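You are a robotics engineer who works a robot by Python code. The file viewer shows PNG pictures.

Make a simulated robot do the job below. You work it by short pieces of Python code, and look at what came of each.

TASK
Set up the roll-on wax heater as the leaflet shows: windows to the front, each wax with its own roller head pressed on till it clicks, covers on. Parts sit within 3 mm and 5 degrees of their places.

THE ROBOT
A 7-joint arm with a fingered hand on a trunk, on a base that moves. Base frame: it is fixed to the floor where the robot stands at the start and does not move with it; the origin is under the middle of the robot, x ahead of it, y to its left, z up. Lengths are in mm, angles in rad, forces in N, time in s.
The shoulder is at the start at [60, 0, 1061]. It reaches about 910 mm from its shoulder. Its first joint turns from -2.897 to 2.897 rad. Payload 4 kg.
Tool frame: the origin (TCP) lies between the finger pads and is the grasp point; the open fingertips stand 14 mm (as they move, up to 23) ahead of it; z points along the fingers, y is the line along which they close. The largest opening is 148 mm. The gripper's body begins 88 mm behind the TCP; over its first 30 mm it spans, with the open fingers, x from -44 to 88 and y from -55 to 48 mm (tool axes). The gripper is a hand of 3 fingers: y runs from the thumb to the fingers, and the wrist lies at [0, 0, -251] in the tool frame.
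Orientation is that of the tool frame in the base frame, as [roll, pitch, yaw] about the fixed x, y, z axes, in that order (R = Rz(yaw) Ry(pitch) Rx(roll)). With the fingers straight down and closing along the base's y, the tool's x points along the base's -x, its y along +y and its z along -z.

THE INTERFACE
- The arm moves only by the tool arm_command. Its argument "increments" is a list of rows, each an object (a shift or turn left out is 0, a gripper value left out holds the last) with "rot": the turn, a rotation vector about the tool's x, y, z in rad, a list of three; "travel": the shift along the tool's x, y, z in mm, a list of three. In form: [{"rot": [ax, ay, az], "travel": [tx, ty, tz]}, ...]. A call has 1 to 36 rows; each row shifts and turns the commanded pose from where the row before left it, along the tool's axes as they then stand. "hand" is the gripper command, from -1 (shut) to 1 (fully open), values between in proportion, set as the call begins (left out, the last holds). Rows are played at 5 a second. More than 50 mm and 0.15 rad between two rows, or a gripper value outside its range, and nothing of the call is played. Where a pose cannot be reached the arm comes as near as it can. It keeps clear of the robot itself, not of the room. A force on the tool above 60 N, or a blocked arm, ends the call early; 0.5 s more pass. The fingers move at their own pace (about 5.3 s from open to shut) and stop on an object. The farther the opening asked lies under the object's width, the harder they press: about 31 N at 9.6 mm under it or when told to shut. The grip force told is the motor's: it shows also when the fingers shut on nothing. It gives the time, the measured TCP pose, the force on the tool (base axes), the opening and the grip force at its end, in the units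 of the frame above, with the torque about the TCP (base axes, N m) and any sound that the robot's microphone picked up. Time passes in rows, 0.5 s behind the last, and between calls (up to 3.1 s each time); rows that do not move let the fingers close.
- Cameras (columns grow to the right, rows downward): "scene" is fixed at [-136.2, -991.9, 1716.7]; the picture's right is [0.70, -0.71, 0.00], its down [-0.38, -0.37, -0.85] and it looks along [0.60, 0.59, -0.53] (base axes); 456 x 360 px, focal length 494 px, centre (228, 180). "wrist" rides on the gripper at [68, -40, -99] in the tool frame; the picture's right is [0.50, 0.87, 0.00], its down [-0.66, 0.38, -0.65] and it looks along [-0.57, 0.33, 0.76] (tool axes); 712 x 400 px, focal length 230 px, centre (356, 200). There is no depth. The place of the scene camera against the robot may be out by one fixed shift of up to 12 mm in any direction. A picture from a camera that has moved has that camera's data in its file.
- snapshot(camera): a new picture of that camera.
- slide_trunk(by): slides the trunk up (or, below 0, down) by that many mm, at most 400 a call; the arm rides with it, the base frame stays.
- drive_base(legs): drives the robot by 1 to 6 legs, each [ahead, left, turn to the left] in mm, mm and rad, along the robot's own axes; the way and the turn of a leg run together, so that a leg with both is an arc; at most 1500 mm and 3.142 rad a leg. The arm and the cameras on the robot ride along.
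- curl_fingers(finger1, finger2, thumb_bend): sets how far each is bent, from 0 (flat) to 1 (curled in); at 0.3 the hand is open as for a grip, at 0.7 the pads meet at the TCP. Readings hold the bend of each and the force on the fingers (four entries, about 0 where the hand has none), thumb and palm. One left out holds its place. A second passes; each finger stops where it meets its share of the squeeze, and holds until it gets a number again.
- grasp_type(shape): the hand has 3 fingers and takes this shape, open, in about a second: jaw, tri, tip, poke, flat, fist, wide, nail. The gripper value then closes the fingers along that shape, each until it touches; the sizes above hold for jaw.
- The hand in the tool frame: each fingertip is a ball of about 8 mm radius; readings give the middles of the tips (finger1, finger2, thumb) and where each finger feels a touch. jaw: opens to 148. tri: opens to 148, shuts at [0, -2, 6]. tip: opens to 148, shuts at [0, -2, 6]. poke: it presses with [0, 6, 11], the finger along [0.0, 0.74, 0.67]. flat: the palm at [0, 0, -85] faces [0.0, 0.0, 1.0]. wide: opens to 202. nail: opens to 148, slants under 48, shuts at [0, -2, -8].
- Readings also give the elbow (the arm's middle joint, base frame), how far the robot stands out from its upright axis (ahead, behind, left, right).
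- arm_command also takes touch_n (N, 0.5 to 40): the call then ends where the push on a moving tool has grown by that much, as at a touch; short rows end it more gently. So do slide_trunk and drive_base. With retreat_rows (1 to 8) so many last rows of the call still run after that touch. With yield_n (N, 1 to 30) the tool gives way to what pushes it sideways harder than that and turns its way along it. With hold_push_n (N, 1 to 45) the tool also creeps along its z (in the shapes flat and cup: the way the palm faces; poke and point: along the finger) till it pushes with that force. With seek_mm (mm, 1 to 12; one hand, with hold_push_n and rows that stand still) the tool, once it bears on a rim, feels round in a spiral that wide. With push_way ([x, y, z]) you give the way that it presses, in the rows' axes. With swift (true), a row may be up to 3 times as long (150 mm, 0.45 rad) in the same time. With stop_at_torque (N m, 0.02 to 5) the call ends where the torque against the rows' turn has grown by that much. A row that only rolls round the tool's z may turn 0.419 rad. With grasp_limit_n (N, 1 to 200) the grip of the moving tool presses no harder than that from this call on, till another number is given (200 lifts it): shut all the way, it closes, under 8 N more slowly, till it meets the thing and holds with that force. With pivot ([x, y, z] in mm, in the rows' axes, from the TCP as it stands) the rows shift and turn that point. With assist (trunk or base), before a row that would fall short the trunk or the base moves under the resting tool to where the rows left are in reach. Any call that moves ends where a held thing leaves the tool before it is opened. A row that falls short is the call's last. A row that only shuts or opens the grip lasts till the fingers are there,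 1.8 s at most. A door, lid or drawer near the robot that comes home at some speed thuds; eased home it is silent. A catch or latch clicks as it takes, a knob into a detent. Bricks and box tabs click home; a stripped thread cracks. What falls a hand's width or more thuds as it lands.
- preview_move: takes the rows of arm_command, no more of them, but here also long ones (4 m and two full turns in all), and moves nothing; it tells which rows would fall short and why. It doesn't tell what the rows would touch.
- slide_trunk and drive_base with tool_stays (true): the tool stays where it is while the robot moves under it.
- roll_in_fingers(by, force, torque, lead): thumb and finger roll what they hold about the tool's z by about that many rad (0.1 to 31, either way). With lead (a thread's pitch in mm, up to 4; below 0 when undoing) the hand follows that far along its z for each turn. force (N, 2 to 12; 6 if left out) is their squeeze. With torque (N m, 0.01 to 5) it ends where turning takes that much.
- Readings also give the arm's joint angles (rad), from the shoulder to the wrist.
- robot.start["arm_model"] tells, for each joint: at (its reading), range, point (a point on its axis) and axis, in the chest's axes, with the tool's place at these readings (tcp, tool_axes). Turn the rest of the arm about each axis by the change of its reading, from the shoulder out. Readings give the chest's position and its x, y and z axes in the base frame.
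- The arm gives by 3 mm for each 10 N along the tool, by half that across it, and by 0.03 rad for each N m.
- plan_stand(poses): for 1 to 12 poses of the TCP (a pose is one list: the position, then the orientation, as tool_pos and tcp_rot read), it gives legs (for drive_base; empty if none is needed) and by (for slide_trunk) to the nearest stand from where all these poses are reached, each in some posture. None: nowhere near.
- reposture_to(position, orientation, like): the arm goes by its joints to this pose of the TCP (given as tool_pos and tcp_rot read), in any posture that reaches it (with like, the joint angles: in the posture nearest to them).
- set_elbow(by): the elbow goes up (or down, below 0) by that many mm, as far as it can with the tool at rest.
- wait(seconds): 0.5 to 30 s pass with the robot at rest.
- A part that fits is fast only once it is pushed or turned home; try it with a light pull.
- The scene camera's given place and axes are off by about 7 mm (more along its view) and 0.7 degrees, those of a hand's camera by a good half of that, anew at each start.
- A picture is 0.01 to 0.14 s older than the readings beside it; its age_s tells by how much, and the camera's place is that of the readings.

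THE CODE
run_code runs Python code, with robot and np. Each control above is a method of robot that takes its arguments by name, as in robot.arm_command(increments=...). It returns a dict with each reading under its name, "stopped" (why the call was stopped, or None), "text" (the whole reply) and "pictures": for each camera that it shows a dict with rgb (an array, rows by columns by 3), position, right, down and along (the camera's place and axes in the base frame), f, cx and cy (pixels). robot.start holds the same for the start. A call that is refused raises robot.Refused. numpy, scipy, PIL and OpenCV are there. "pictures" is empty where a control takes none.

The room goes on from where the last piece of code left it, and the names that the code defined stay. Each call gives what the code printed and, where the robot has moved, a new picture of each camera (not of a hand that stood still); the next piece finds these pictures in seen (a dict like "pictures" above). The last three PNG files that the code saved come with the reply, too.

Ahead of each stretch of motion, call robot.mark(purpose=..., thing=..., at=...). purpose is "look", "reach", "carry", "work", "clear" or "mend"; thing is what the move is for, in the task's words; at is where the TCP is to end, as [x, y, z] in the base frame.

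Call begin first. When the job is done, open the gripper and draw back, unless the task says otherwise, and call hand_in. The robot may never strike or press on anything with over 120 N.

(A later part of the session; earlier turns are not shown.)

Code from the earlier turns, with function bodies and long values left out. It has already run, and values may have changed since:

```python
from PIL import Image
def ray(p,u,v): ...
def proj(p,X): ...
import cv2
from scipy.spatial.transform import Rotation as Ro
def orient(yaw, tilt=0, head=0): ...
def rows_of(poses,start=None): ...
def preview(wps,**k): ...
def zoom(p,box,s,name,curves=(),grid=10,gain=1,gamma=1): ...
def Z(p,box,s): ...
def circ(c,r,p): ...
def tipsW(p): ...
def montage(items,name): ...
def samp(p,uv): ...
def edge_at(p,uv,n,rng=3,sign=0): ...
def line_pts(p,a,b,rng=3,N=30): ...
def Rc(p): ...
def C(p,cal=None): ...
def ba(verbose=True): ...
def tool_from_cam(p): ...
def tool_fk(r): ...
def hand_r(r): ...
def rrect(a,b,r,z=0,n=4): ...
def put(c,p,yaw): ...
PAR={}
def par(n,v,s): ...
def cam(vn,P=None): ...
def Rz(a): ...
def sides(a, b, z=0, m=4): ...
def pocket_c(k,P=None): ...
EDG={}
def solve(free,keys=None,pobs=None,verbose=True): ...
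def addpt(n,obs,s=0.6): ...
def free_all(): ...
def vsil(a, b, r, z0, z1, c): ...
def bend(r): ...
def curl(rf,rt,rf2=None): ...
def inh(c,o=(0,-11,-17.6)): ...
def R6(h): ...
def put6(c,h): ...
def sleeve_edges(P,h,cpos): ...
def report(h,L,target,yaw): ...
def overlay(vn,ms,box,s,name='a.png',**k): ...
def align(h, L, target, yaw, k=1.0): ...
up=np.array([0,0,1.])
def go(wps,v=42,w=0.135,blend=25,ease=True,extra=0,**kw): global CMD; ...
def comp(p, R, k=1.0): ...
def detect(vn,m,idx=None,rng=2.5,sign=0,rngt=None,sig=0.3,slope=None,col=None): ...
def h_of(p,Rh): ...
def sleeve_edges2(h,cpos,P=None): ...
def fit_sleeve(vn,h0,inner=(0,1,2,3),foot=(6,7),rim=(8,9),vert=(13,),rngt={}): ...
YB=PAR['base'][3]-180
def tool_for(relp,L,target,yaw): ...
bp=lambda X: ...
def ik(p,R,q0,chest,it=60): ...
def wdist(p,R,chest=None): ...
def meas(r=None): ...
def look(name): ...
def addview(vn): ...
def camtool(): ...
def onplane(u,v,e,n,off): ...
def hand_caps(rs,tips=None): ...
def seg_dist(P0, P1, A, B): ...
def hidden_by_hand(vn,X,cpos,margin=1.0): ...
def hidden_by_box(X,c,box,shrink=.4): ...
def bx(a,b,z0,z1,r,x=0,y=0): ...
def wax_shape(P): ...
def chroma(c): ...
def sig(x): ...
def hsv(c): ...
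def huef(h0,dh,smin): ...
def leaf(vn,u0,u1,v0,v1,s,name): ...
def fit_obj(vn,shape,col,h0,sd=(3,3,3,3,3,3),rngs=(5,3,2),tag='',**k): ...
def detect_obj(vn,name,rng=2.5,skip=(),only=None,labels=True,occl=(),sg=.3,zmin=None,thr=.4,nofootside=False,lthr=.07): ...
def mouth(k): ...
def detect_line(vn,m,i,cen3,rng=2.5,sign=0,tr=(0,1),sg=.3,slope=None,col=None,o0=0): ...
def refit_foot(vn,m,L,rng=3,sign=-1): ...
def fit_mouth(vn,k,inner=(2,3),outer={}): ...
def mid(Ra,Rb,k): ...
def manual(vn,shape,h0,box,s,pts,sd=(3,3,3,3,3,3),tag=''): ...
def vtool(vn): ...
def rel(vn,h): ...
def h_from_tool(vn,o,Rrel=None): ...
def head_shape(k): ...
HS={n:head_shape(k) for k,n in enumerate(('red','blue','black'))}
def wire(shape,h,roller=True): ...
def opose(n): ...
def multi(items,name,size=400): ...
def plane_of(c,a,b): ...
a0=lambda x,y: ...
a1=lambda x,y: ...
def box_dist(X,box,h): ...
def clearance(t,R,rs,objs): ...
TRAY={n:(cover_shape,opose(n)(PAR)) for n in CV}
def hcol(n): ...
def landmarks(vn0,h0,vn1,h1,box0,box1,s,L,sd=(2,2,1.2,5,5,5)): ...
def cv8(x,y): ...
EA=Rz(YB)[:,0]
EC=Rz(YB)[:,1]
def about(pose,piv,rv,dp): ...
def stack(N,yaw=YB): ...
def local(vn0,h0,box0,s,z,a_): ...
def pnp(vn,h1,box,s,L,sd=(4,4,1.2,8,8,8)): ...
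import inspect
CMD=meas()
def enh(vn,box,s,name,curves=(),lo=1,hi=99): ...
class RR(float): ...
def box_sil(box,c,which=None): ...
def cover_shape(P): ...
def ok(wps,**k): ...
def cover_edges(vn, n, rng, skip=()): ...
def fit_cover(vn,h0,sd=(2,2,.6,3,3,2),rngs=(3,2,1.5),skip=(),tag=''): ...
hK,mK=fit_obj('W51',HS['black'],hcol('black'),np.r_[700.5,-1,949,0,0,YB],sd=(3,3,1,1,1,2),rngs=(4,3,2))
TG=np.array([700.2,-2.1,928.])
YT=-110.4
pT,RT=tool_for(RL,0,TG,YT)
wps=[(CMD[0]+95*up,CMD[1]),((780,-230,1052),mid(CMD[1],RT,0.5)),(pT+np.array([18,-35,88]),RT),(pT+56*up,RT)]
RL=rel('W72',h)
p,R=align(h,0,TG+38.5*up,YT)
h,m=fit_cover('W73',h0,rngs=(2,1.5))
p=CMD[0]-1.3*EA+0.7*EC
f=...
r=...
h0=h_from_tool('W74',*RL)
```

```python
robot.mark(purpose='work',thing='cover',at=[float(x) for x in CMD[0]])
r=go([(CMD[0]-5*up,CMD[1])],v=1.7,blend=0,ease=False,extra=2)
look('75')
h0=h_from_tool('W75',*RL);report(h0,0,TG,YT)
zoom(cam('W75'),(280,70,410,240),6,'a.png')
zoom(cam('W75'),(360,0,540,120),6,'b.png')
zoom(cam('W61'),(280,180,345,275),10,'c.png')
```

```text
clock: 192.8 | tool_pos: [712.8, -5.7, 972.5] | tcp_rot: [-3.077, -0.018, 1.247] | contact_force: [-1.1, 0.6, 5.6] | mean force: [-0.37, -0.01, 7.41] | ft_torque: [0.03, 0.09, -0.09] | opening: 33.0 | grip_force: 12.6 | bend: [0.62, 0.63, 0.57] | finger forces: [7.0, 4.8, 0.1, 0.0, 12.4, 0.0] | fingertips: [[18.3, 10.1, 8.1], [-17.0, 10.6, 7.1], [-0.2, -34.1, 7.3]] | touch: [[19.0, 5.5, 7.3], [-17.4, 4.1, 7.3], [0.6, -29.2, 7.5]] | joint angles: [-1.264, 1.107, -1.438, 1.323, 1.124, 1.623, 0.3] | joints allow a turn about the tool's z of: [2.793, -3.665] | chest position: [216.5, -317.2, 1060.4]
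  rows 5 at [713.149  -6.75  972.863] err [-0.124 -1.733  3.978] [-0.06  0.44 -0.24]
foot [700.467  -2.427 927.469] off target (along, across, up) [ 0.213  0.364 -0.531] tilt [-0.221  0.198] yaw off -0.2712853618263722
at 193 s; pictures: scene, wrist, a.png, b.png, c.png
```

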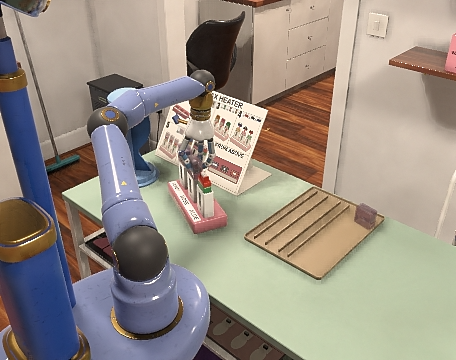

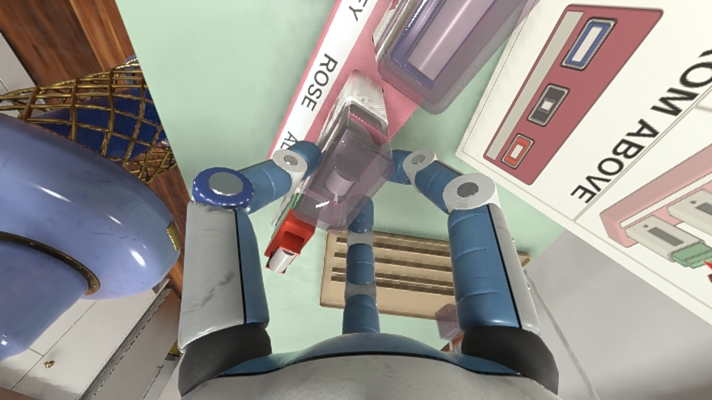

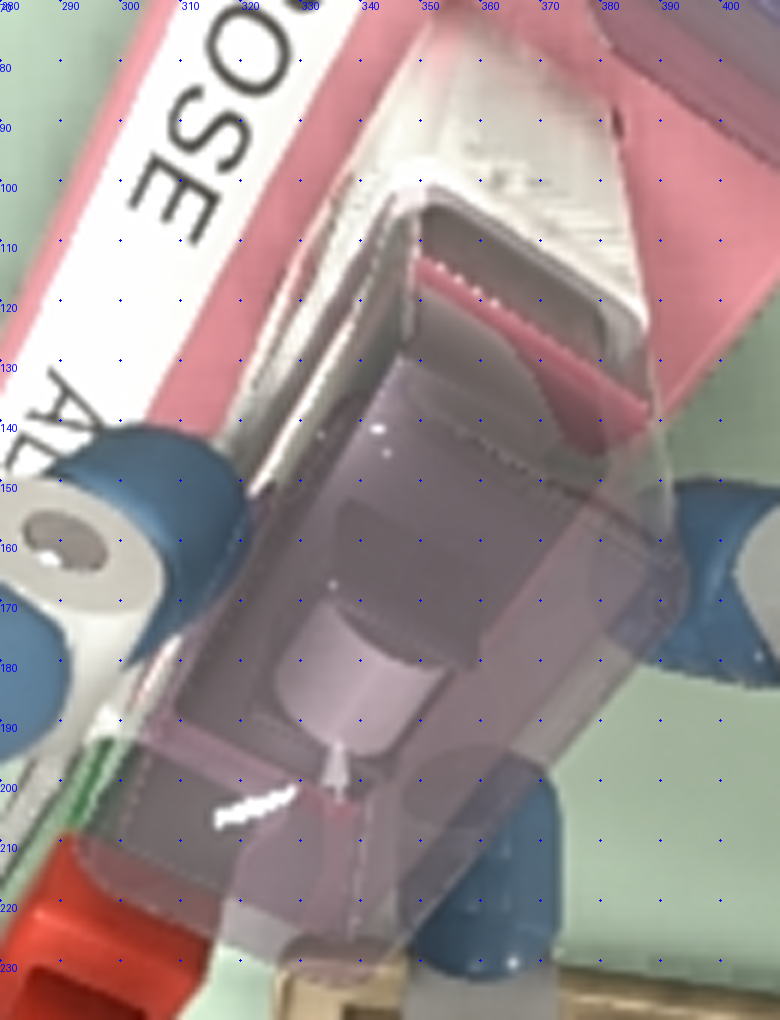

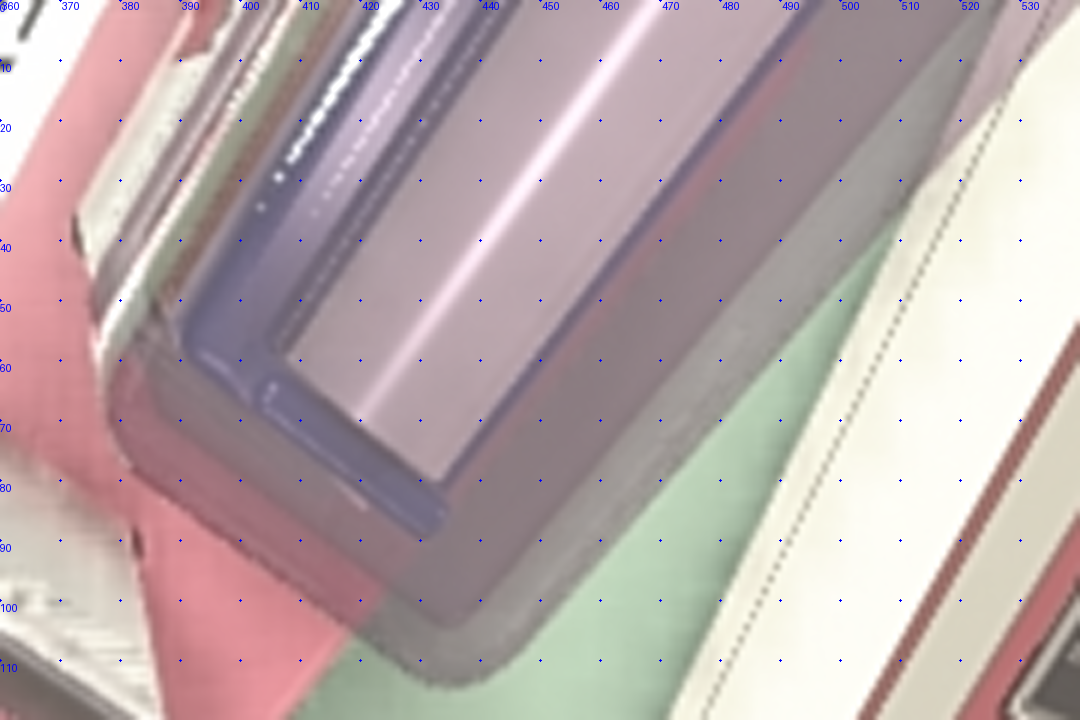

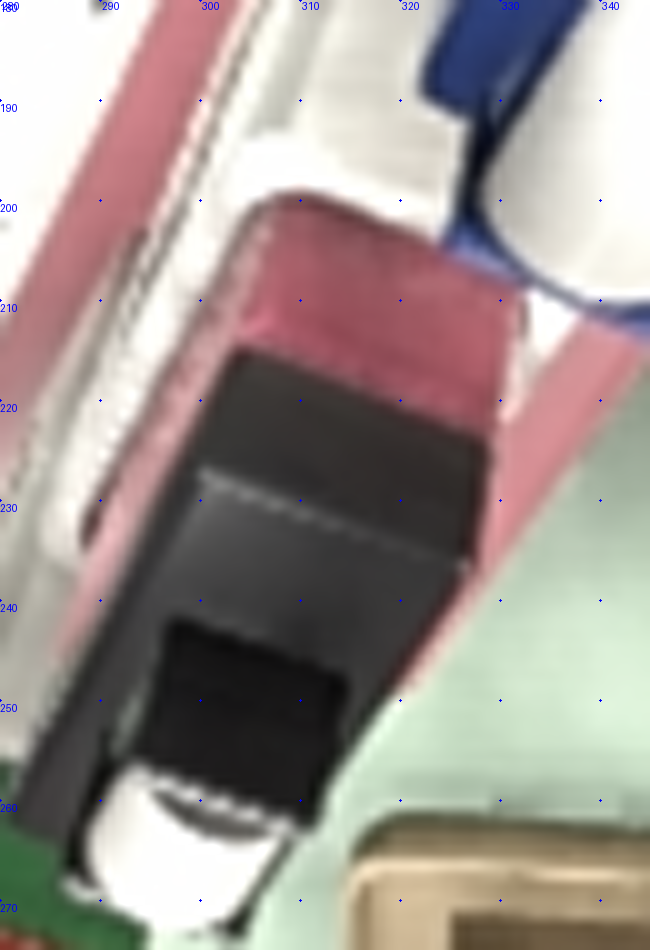

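```python
def on_along(vn,u,v,a,O,yaw):
    o,d=ray(cam(vn),u,v);e=Rz(yaw)[:,0];X=o+d*(a-(o-O)@e)/(d@e);return Rz(yaw).T@(X-O)
O=np.array([700.2,-2.1,0.])
for nm,u,v,a in [('rim inner',317,201,-25.6),('head foot',316,219,-24.75),('head top',314,231.7,-24),('rim outer',312,193.8,-29)]:
    print(nm,on_along('W61',u,v,a,O,YT))
h,m=fit_cover('W75',h_from_tool('W74',*RL),sd=(2,2,3,1,1,2),rngs=(3,2,1.5));print('rose cover',h)
h1,m1=fit_cover('W69',np.array([730.5,78,930.5,0,0,YB]),sd=(2,2,3,1,1,2),rngs=(3,2,1.5));print('honey cover',h1)
# the honey cover in four views at once
par('cvH',h1,(2,2,4,1,1,2));ms=[]
for rg in (4,2.5,1.5):
    ms=[cover_edges(v,'cvH',rg) for v in ('W69','W72','W73','W74','W75')]
    for q in [q for q in EDG if q[1] in ms]:
        e,s=EDG[q];e=e[e[:,1]>4]
        if len(e)<3: EDG.pop(q)
        else: EDG[q]=(e,s)
    solve(['cvH'],[q for q in EDG if q[1] in ms],[],verbose=rg==1.5)
overlay('W72',['cvH@W72'],(350,0,480,100),7,'a.png')
zoom(cam('W75'),(255,180,330,280),10,'b.png')
```

```text
rim inner [-25.6    -4.57  926.537]
head foot [-24.75   -1.486 948.343]
head top [-24.     -0.526 961.996]
rim outer [-29.    -11.137 924.309]
h_W75 [ 701.15   -2.03  932.19   -0.56   -0.1  -110.85] +- [0.14 0.18 0.3  0.41 0.24 0.32]
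bad: [(('W75', 'h_W75@W75', 5), 0.73)]
rose cover [ 701.146   -2.032  932.192   -0.561   -0.101 -110.849]
h_W69 [ 729.14   78.23  932.2    -0.05    0.19 -110.34] +- [0.13 0.19 0.3  0.46 0.23 0.28]
bad: []
honey cover [ 729.138   78.228  932.201   -0.055    0.186 -110.336]
cvH [ 729.56   78.07  931.58    1.89   -0.1  -109.58] +- [0.09 0.17 0.21 0.19 0.15 0.19]
bad: [(('W69', 'cvH@W69', 1), 0.92), (('W69', 'cvH@W69', 5), 0.78), (('W73', 'cvH@W73', 0), 1.04), (('W73', 'cvH@W73', 1), 1.03), (('W75', 'cvH@W75', 0), 1.02), (('W75', 'cvH@W75', 1), 0.91)]
at 193 s; pictures: a.png, b.png
```

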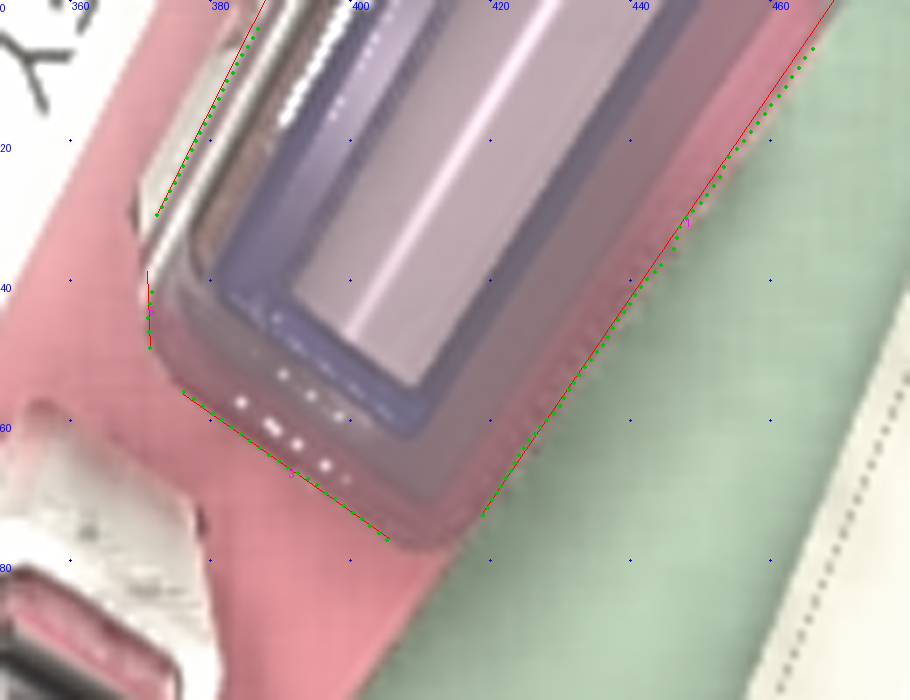

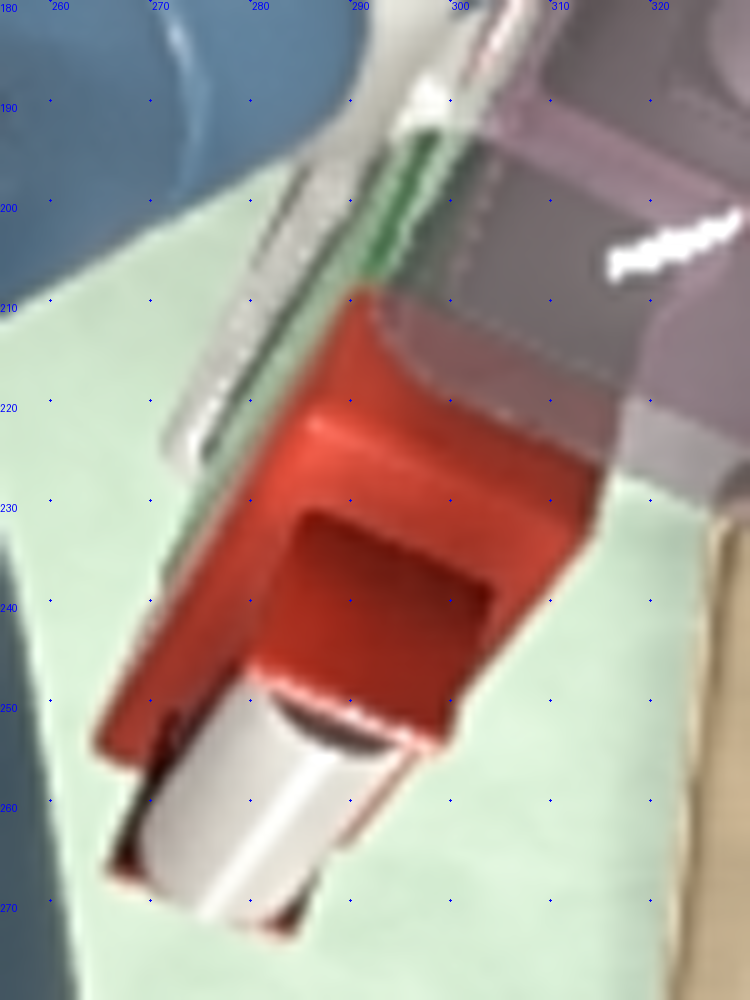

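```python
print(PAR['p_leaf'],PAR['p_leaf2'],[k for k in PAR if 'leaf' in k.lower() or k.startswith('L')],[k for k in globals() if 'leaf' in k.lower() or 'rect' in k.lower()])
print({k:PAR[k] for k in PAR if not k.startswith(('h_','v','p_'))})
for v in ('W56','W61','W65','W66'): zoom(cam(v),(450,0,630,100),4,v+'.png',grid=0)
ims=[Image.open(v+'.png') for v in ('W56','W61','W65','W66')]
M=Image.new('RGB',(1440,800))
for i,im in enumerate(ims):M.paste(im,(720*(i%2),400*(i//2)))
M.save('a.png')
```

```text
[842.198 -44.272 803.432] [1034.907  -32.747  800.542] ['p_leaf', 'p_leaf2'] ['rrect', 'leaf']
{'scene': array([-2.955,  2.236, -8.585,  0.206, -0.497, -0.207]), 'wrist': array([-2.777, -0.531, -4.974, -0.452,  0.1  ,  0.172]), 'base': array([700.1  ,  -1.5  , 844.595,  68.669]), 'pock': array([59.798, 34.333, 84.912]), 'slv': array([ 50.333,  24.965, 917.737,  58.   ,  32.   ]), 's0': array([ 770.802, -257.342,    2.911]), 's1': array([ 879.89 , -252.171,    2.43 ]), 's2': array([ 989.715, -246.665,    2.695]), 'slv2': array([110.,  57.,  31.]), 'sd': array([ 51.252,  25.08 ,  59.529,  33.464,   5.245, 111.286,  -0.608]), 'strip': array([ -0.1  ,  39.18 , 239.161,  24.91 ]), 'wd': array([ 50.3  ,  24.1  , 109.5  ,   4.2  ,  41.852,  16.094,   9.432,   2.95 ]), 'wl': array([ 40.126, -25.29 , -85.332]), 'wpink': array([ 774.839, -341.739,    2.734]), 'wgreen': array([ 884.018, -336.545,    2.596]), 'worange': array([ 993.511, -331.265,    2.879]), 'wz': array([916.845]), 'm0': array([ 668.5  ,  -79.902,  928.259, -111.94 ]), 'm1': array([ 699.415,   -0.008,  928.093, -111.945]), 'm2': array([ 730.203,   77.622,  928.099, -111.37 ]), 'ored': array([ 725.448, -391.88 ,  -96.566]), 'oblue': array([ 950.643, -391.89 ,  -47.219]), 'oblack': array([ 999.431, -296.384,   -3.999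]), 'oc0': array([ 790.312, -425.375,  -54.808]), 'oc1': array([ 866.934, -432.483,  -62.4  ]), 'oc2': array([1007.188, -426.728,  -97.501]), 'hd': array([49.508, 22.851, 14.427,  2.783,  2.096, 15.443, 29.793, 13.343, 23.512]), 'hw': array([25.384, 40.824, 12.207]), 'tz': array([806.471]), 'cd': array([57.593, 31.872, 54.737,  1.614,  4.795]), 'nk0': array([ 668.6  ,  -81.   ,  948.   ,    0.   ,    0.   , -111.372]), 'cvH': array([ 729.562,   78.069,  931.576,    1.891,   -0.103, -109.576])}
at 193 s; pictures: W65.png, W66.png, a.png
```

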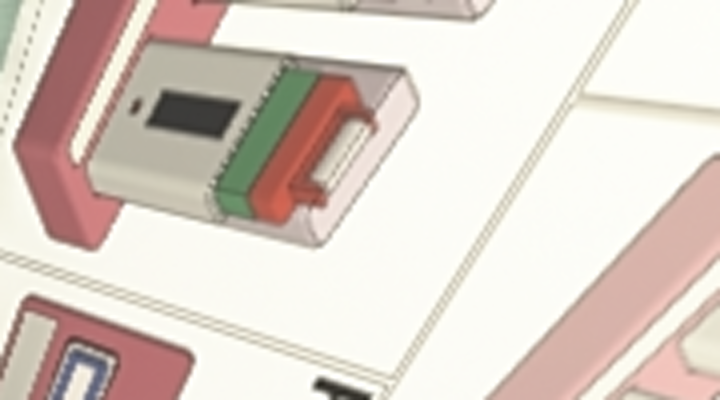

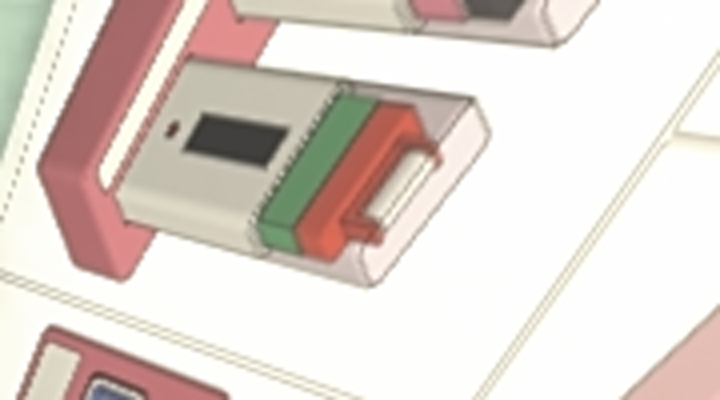

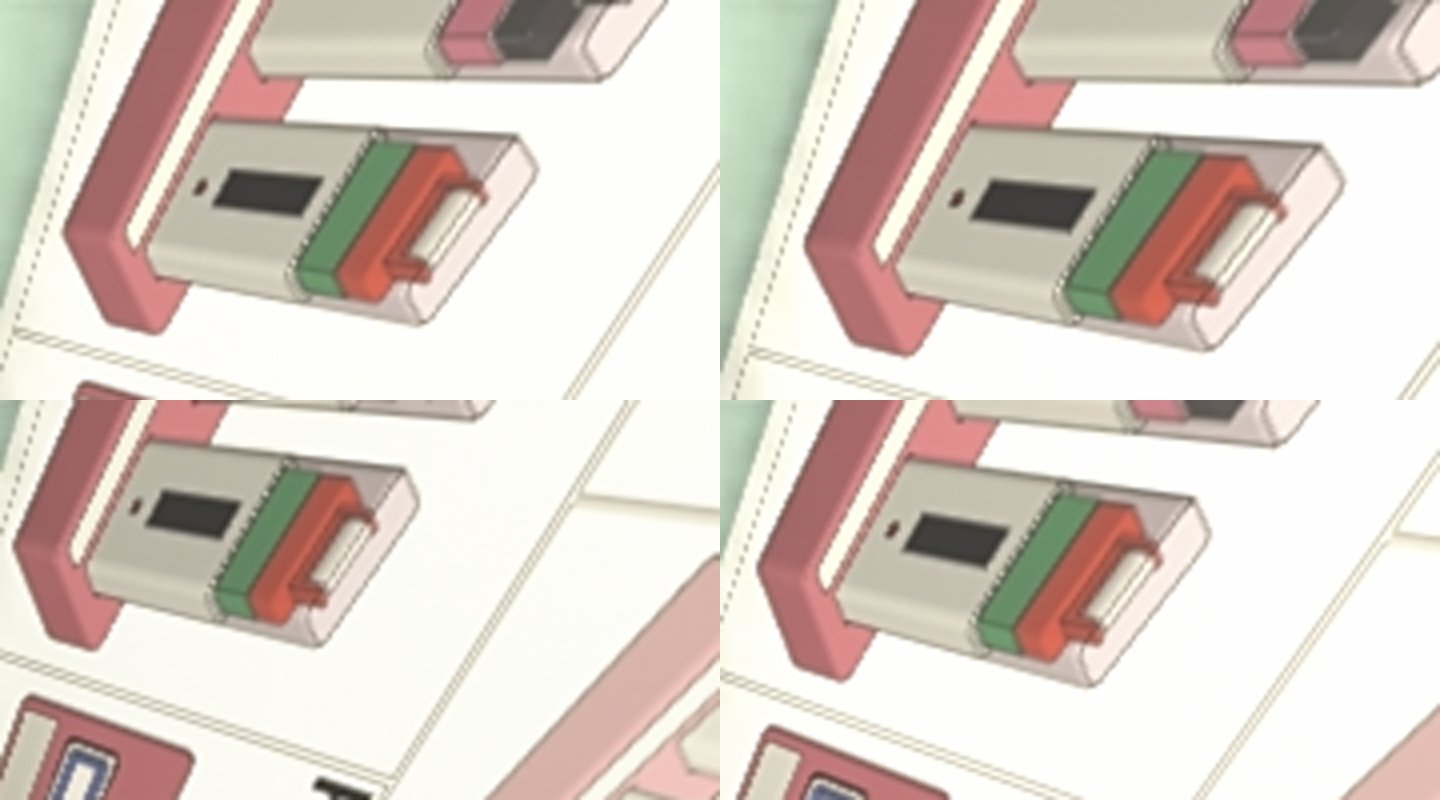

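```python
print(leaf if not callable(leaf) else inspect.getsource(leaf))
P0=np.array([842.2,-44.3,803.4]);eu=np.array([20,-416.,0]);eu/=np.linalg.norm(eu)
nh=np.array([-eu[1],eu[0],0]);ev=nh*150+258*up;ev/=np.linalg.norm(ev)
def rectify(vn,u0,u1,v0,v1,s):
    c=cam(vn);U,V=np.meshgrid(np.arange(u0,u1,1/s),np.arange(v1,v0,-1/s));X=P0+U[...,None]*eu+V[...,None]*ev
    uv=proj(c,X.reshape(-1,3)).reshape(*U.shape,2).astype(np.float32)-.5
    return cv2.remap(np.asarray(c['rgb'],np.float32),uv[...,0],uv[...,1],cv2.INTER_CUBIC)
bxr=(-235,-170,10,125,8)
ref=rectify('W61',*bxr);acc=[ref];g0=cv2.GaussianBlur(ref.mean(-1),(0,0),2)
for v in ('W56','W57','W58','W59','W60','W66','W67','W68','W69'):
    a=rectify(v,*bxr);H=np.eye(3,dtype=np.float32)
    try:
        for sg in (8,2):
            _,H=cv2.findTransformECC(cv2.GaussianBlur(ref.mean(-1),(0,0),sg),cv2.GaussianBlur(a.mean(-1),(0,0),sg),H,cv2.MOTION_HOMOGRAPHY,(3,60,1e-5),None,1)
        acc.append(cv2.warpPerspective(a,H,a.shape[1::-1],flags=cv2.INTER_CUBIC|cv2.WARP_INVERSE_MAP,borderMode=cv2.BORDER_REPLICATE))
    except Exception as e: print(v,e)
A=np.mean(acc,0);A=A+1.2*(A-cv2.GaussianBlur(A,(0,0),5))
zoom({'rgb':np.clip(A,0,255)},(0,0,A.shape[1],A.shape[0]),1,'a.png',grid=50)
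zoom({'rgb':np.clip(A,0,255)},(0,50,A.shape[1],550),2,'b.png',grid=50)
```

```text
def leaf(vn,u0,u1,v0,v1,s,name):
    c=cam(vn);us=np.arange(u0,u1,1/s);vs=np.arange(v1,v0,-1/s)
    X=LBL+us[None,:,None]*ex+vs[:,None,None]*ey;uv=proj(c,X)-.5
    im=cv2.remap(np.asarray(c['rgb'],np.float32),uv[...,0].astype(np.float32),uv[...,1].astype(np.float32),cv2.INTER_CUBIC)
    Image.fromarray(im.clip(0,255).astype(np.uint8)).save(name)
at 193 s; pictures: a.png, b.png
```

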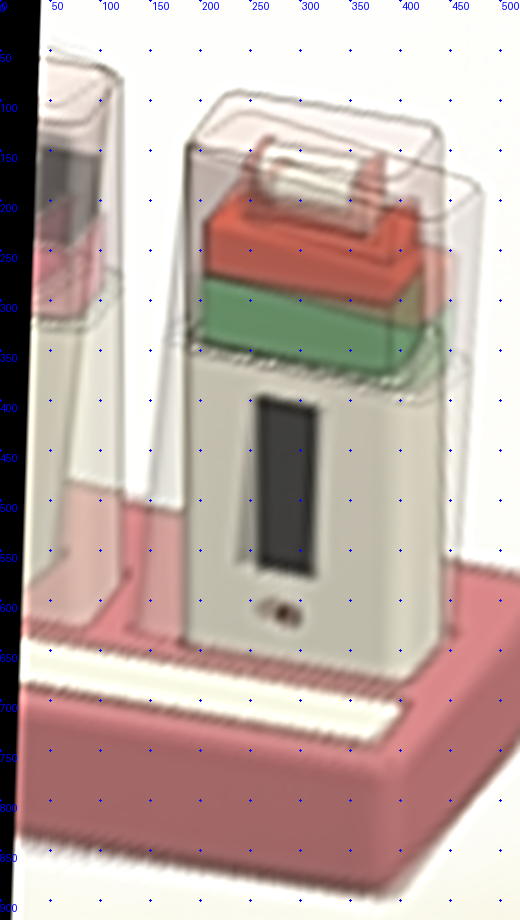

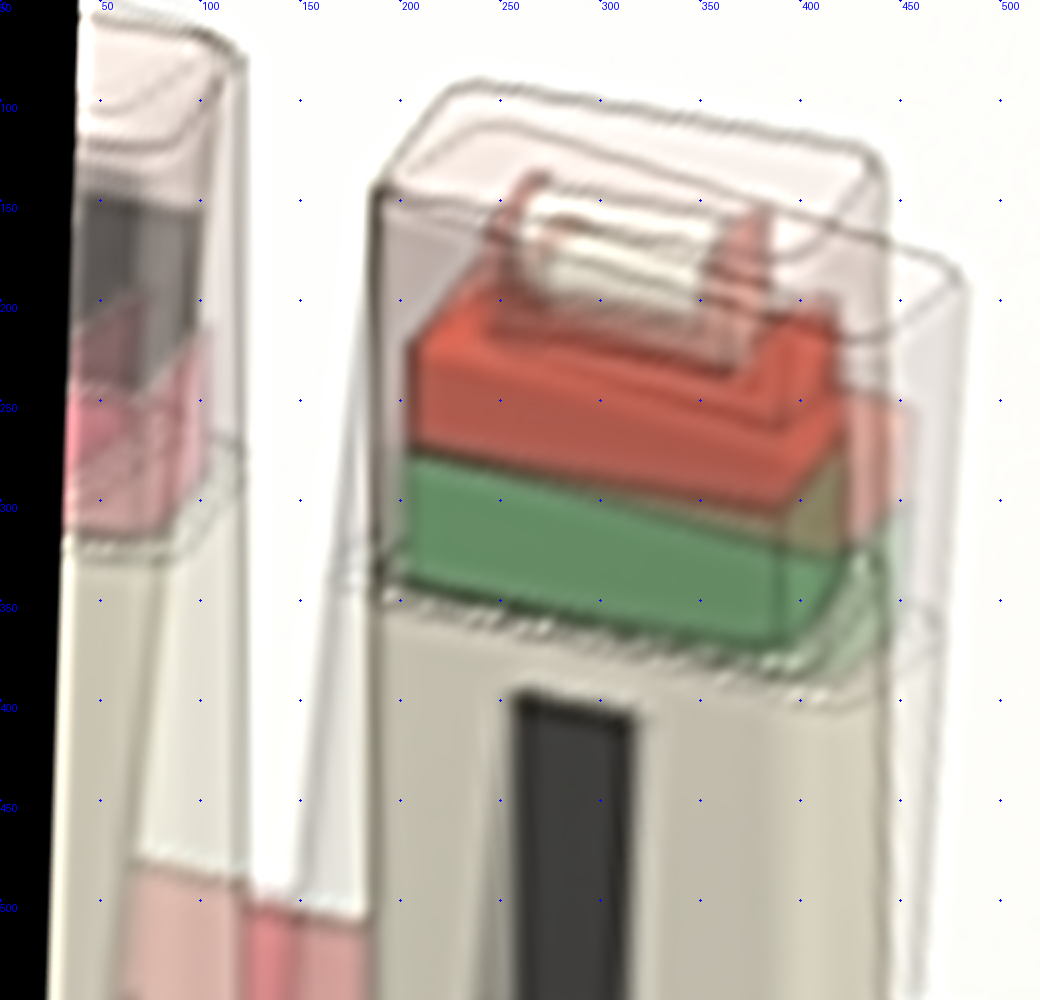

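```python
bxr=(-218,-172,30,122,8)
ref=rectify('W61',*bxr);acc=[ref]
for v in ('W56','W57','W58','W59','W60','W66','W67','W68','W69'):
    a=rectify(v,*bxr);H=np.eye(3,dtype=np.float32)[:2].copy()
    for sg in (8,2):
        cc_,H=cv2.findTransformECC(cv2.GaussianBlur(ref.mean(-1),(0,0),sg),cv2.GaussianBlur(a.mean(-1),(0,0),sg),H,cv2.MOTION_AFFINE,(3,60,1e-5),None,1)
    print(v,round(cc_,4))
    if cc_>.985: acc.append(cv2.warpAffine(a,H,a.shape[1::-1],flags=cv2.INTER_CUBIC|cv2.WARP_INVERSE_MAP,borderMode=cv2.BORDER_REPLICATE))
A=np.mean(acc,0);A=A+1.2*(A-cv2.GaussianBlur(A,(0,0),5))
zoom({'rgb':np.clip(A,0,255)},(0,30,A.shape[1],700),2,'a.png',grid=50)
zoom({'rgb':np.clip(A,0,255)},(30,220,330,400),4,'b.png',grid=20)
```

```text
W56 0.9968
W57 0.9974
W58 0.9976
W59 0.9979
W60 0.9971
W66 0.9972
W67 0.999
W68 0.9966
W69 0.9983
at 193 s; pictures: a.png, b.png
```

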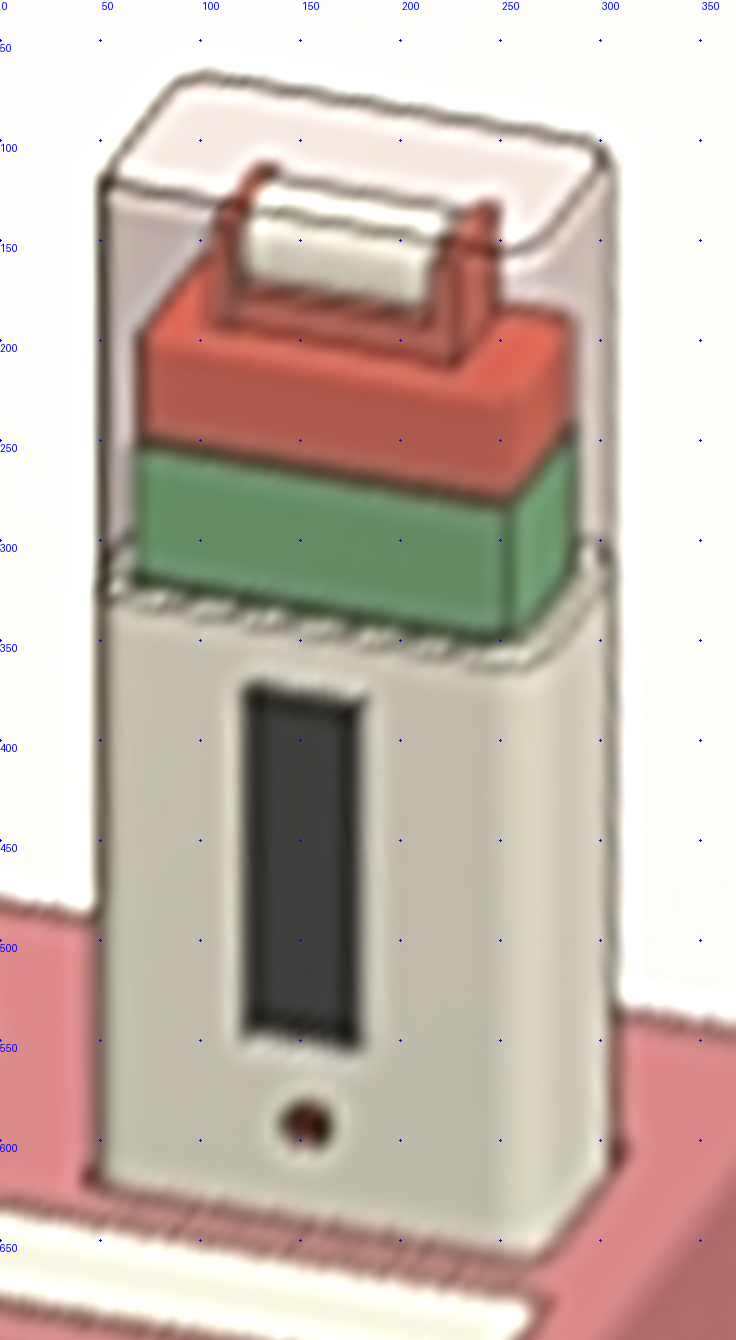

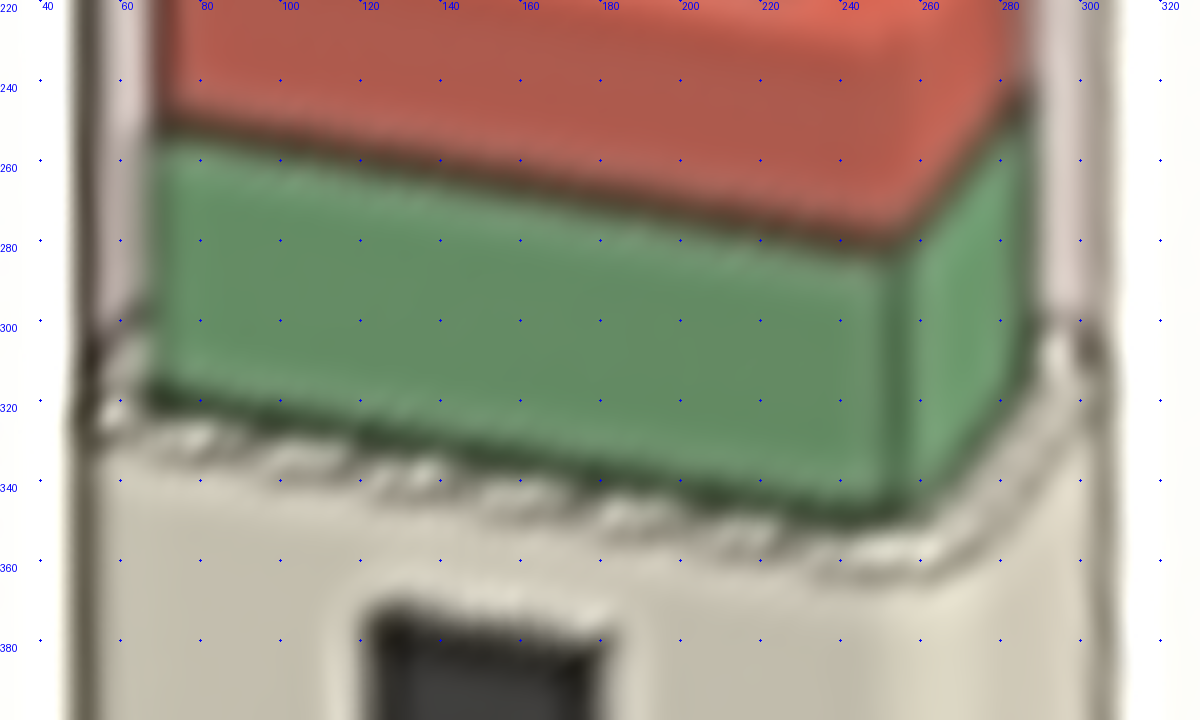

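```python
robot.mark(purpose='clear',thing='cover',at=[float(CMD[0][0]),float(CMD[0][1]),1025.])
r=go([(CMD[0]+2.6*up,CMD[1])],v=3.3,blend=0,ease=False)
r=curl(33,52)
look('76')
TRAY.pop('c0',None)
hc=opose('c2')(PAR);TRAY['c2']=(cover_shape,hc)
def c2_pose(tilt,hc,yc=-14,zg=37):
    Rg=orient(hc[5]-180,tilt,hc[5]+90);return put6(np.array([0,0,zg]),hc)-Rg@np.array([0,yc,6.5]),Rg
def c2_path(tg,Rg):
    Rm=orient(-190,5,-8)
    return [(CMD[0]+60*up,CMD[1]),((830,-200,1030),Rm),(tg+np.array([-25,25,95]),mid(Rm,Rg,0.85)),(tg+48*up,Rg)]
for tilt in (10,12,13,14,15,16):
    tg,Rg=c2_pose(tilt,hc);print(tilt,tg,round(wdist(tg,Rg)),round(wdist(tg+48*up,Rg)),clearance(tg,Rg,(34,34,53),TRAY))
    print(robot.preview_move(increments=rows_of([(np.array(p,float),R) for p,R in c2_path(tg,Rg)+[(tg,Rg)]]))['text'])
zoom(cam('W76'),(280,70,410,240),6,'a.png')
zoom(cam('S76'),(335,190,395,245),10,'c.png',wire(cover_shape,hc))
```

```text
clock: 193.2 | tool_pos: [712.7, -5.6, 972.8] | tcp_rot: [-3.077, -0.018, 1.247] | contact_force: [-1.1, -0.8, 1.7] | ft_torque: [0.0, 0.06, -0.04] | opening: 33.0 | grip_force: 11.5 | bend: [0.62, 0.63, 0.57] | finger forces: [6.4, 4.9, 0.0, 0.0, 12.0, 0.0] | fingertips: [[18.6, 10.1, 7.9], [-17.0, 10.6, 7.1], [-0.2, -34.1, 7.3]] | touch: [[18.8, 4.9, 7.3], [-17.5, 3.9, 7.4], [0.4, -29.2, 6.9]] | joint angles: [-1.265, 1.105, -1.438, 1.323, 1.122, 1.623, 0.3] | joints allow a turn about the tool's z of: [2.793, -3.665] | chest position: [216.8, -317.0, 1060.4]
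  rows 1 at [713.044  -6.584 973.137] err [-0.229 -1.566  1.652] [-0.08  0.45 -0.23]
clock: 194.3 | tool_pos: [713.1, -5.7, 972.6] | tcp_rot: [-3.08, -0.015, 1.246] | contact_force: [-0.8, 0.2, -0.6] | mean force: [-0.11, -0.24, 0.62] | ft_torque: [0.0, -0.01, -0.02] | opening: 61.2 | grip_force: 0.1 | bend: [0.56, 0.56, 0.46] | finger forces: [0.0, 0.1, 0.0, 0.0, 0.0, 0.0] | fingertips: [[30.7, 17.0, 5.9], [-30.0, 16.4, 5.5], [0.9, -52.6, 5.6]] | joint angles: [-1.265, 1.105, -1.438, 1.323, 1.122, 1.62, 0.298] | chest position: [216.9, -317.0, 1060.5]
10 [ 992.4   -424.781  847.442] 681 685 {'c2': 6.5}
would fall short: row 3, 4, 5 (row 3: the arm is stretched; short by 8.0 mm and 0.035 rad; no clear posture reaches the last pose from here; it does with the base 100.0 mm ahead and 0.0 to the left; it does with the tool turned by [-0.07, -0.524, 0.0] rad about the base axes; with assist the robot looks for a place from which the rows are in reach)
fingertips at the last pose, as now bent (base frame): [[972.0, -453.0, 838.0], [980.0, -394.0, 838.0], [1044.0, -433.0, 850.0]]
12 [ 992.272 -424.764  846.919] 672 676 {'c2': 6.3}
would fall short: row 4, 5 (row 4: the arm is stretched; short by 40.0 mm and 0.157 rad; no clear posture reaches the last pose from here; it does with the base 100.0 mm ahead and 0.0 to the left; it does with the tool turned by [-0.035, -0.262, 0.0] rad about the base axes; with assist the robot looks for a place from which the rows are in reach)
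fingertips at the last pose, as now bent (base frame): [[972.0, -453.0, 837.0], [980.0, -394.0, 837.0], [1044.0, -433.0, 851.0]]
13 [ 992.214 -424.756  846.656] 668 672 {'c2': 6.2}
would fall short: row 4, 5 (row 4: the arm is stretched; short by 25.0 mm and 0.087 rad; no clear posture reaches the last pose from here; it does with the base 100.0 mm ahead and 0.0 to the left; it does with the tool turned by [-0.035, -0.262, 0.0] rad about the base axes; with assist the robot looks for a place from which the rows are in reach)
fingertips at the last pose, as now bent (base frame): [[972.0, -453.0, 837.0], [980.0, -394.0, 837.0], [1044.0, -433.0, 852.0]]
14 [ 992.162 -424.749  846.391] 663 667 {'c2': 6.1}
would fall short: row 4 (row 4: joint 7 at its end (1 is at the shoulder); short by 10.0 mm and 0.035 rad; another posture of the arm reaches the last pose; with assist the robot looks for a place from which the rows are in reach)
fingertips at the last pose, as now bent (base frame): [[972.0, -453.0, 836.0], [980.0, -394.0, 836.0], [1043.0, -433.0, 853.0]]
15 [ 992.113 -424.743  846.126] 659 663 {'c2': 6.0}
every row is in reach
fingertips at the last pose, as now bent (base frame): [[972.0, -453.0, 836.0], [980.0, -394.0, 836.0], [1043.0, -433.0, 853.0]]
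16 [ 992.07  -424.737  845.861] 655 658 {'c2': 5.9}
every row is in reach
fingertips at the last pose, as now bent (base frame): [[972.0, -453.0, 835.0], [980.0, -394.0, 835.0], [1043.0, -433.0, 854.0]]
at 194 s; pictures: scene, wrist, a.png, c.png
```

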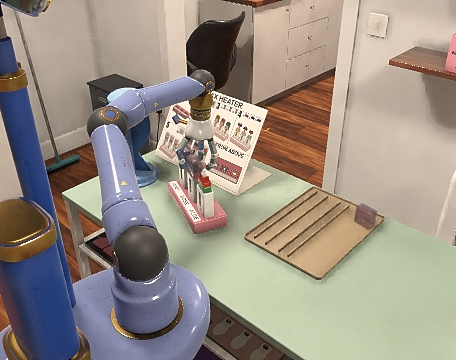

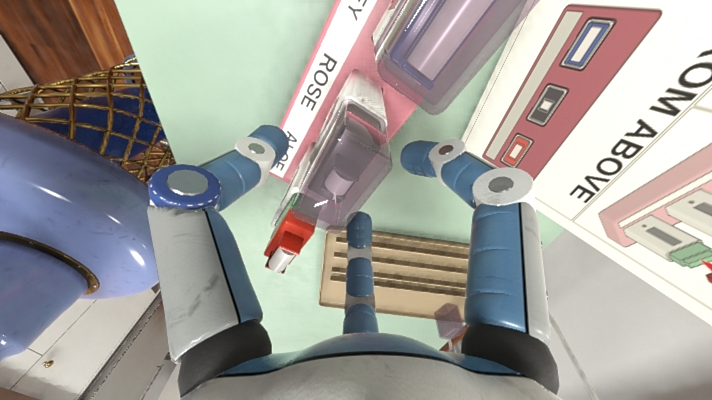

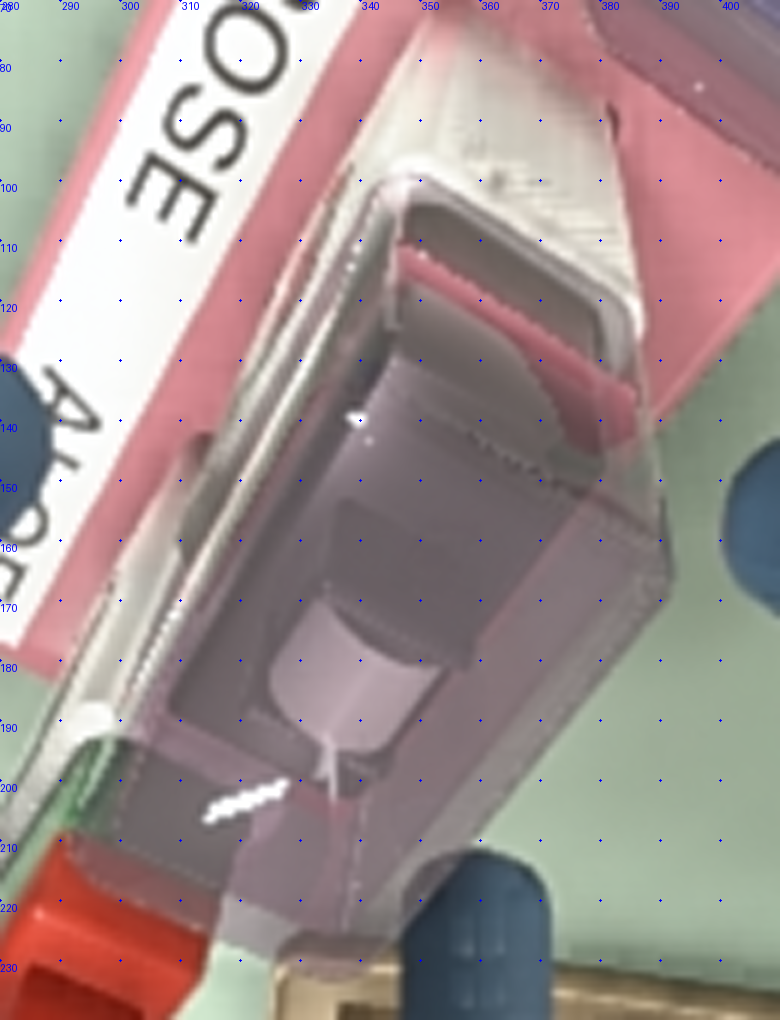

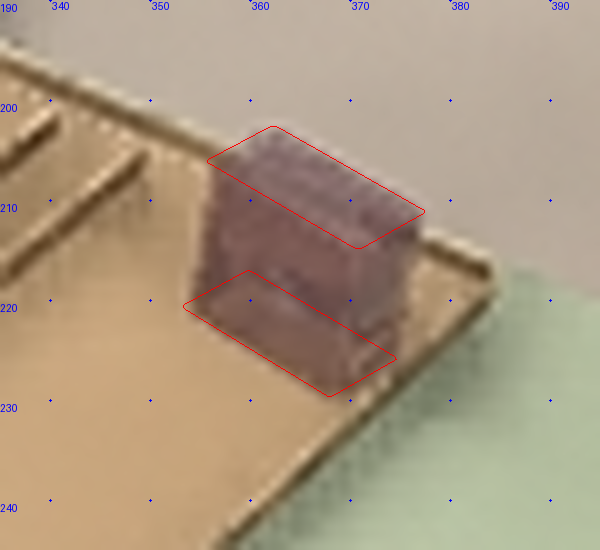

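```python
tg,Rg=c2_pose(16,hc,-13.5,36)
wps=c2_path(tg,Rg)
print([clearance(tg+dz*up,Rg,(34,34,53),TRAY) for dz in (0,15,30,48)])
if ok(wps+[(tg,Rg)],w=0.145) and ok(wps,w=0.145):
    robot.mark(purpose='reach',thing='cover',at=[float(x) for x in tg])
    r=go(wps,w=0.145,extra=1)
    look('77')
    h,m=fit_cover('W77',hc,sd=(3,3,0.7,0.2,0.2,3),rngs=(5,3,2))
    print(h,hc)
    overlay('W77',[m],(270,50,430,220),5,'a.png')
    zoom(cam('S77'),(160,125,230,205),10,'c.png')
```

```text
[{'c2': 5.4}, {'c2': 5.4}, {'c2': 6.2}, {'c2': 17.7}]
25 rows: every row is in reach
fingertips at the last pose, as now bent (base frame): [[973.0, -453.0, 834.0], [981.0, -394.0, 834.0], [1044.0, -433.0, 853.0]]
24 rows: every row is in reach
fingertips at the last pose, as now bent (base frame): [[973.0, -453.0, 882.0], [981.0, -394.0, 882.0], [1044.0, -433.0, 901.0]]
clock: 199.8 | tool_pos: [991.7, -426.7, 891.8] | tcp_rot: [-2.872, -0.001, -1.704] | contact_force: [-0.6, -0.5, 0.0] | ft_torque: [0.04, -0.01, 0.02] | opening: 61.0 | grip_force: 0.0 | bend: [0.56, 0.56, 0.46] | finger forces: [0.1, 0.0, 0.1, 0.0, 0.0, 0.1] | fingertips: [[30.7, 17.0, 5.9], [-29.0, 17.0, 6.4], [0.9, -52.6, 5.6]] | joint angles: [-0.072, 1.435, -1.461, 0.457, 1.482, 1.382, 2.887] | joints allow a turn about the tool's z of: [0.0, -5.76] | chest position: [217.0, -317.0, 1061.2]
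  rows 25 at [ 990.71  -426.566  891.873] err [-1.836 -1.766 -1.126] [ 0.08  0.47 -0.11]
h_W77 [1008.54 -428.11  807.23    0.03    0.05  -97.37] +- [0.17 0.17 0.35 0.19 0.17 0.31]
bad: []
[1008.541 -428.113  807.226    0.025    0.049  -97.368] [1007.188 -426.728  806.471    0.       0.     -97.501]
at 200 s; pictures: scene, wrist, a.png, c.png
```

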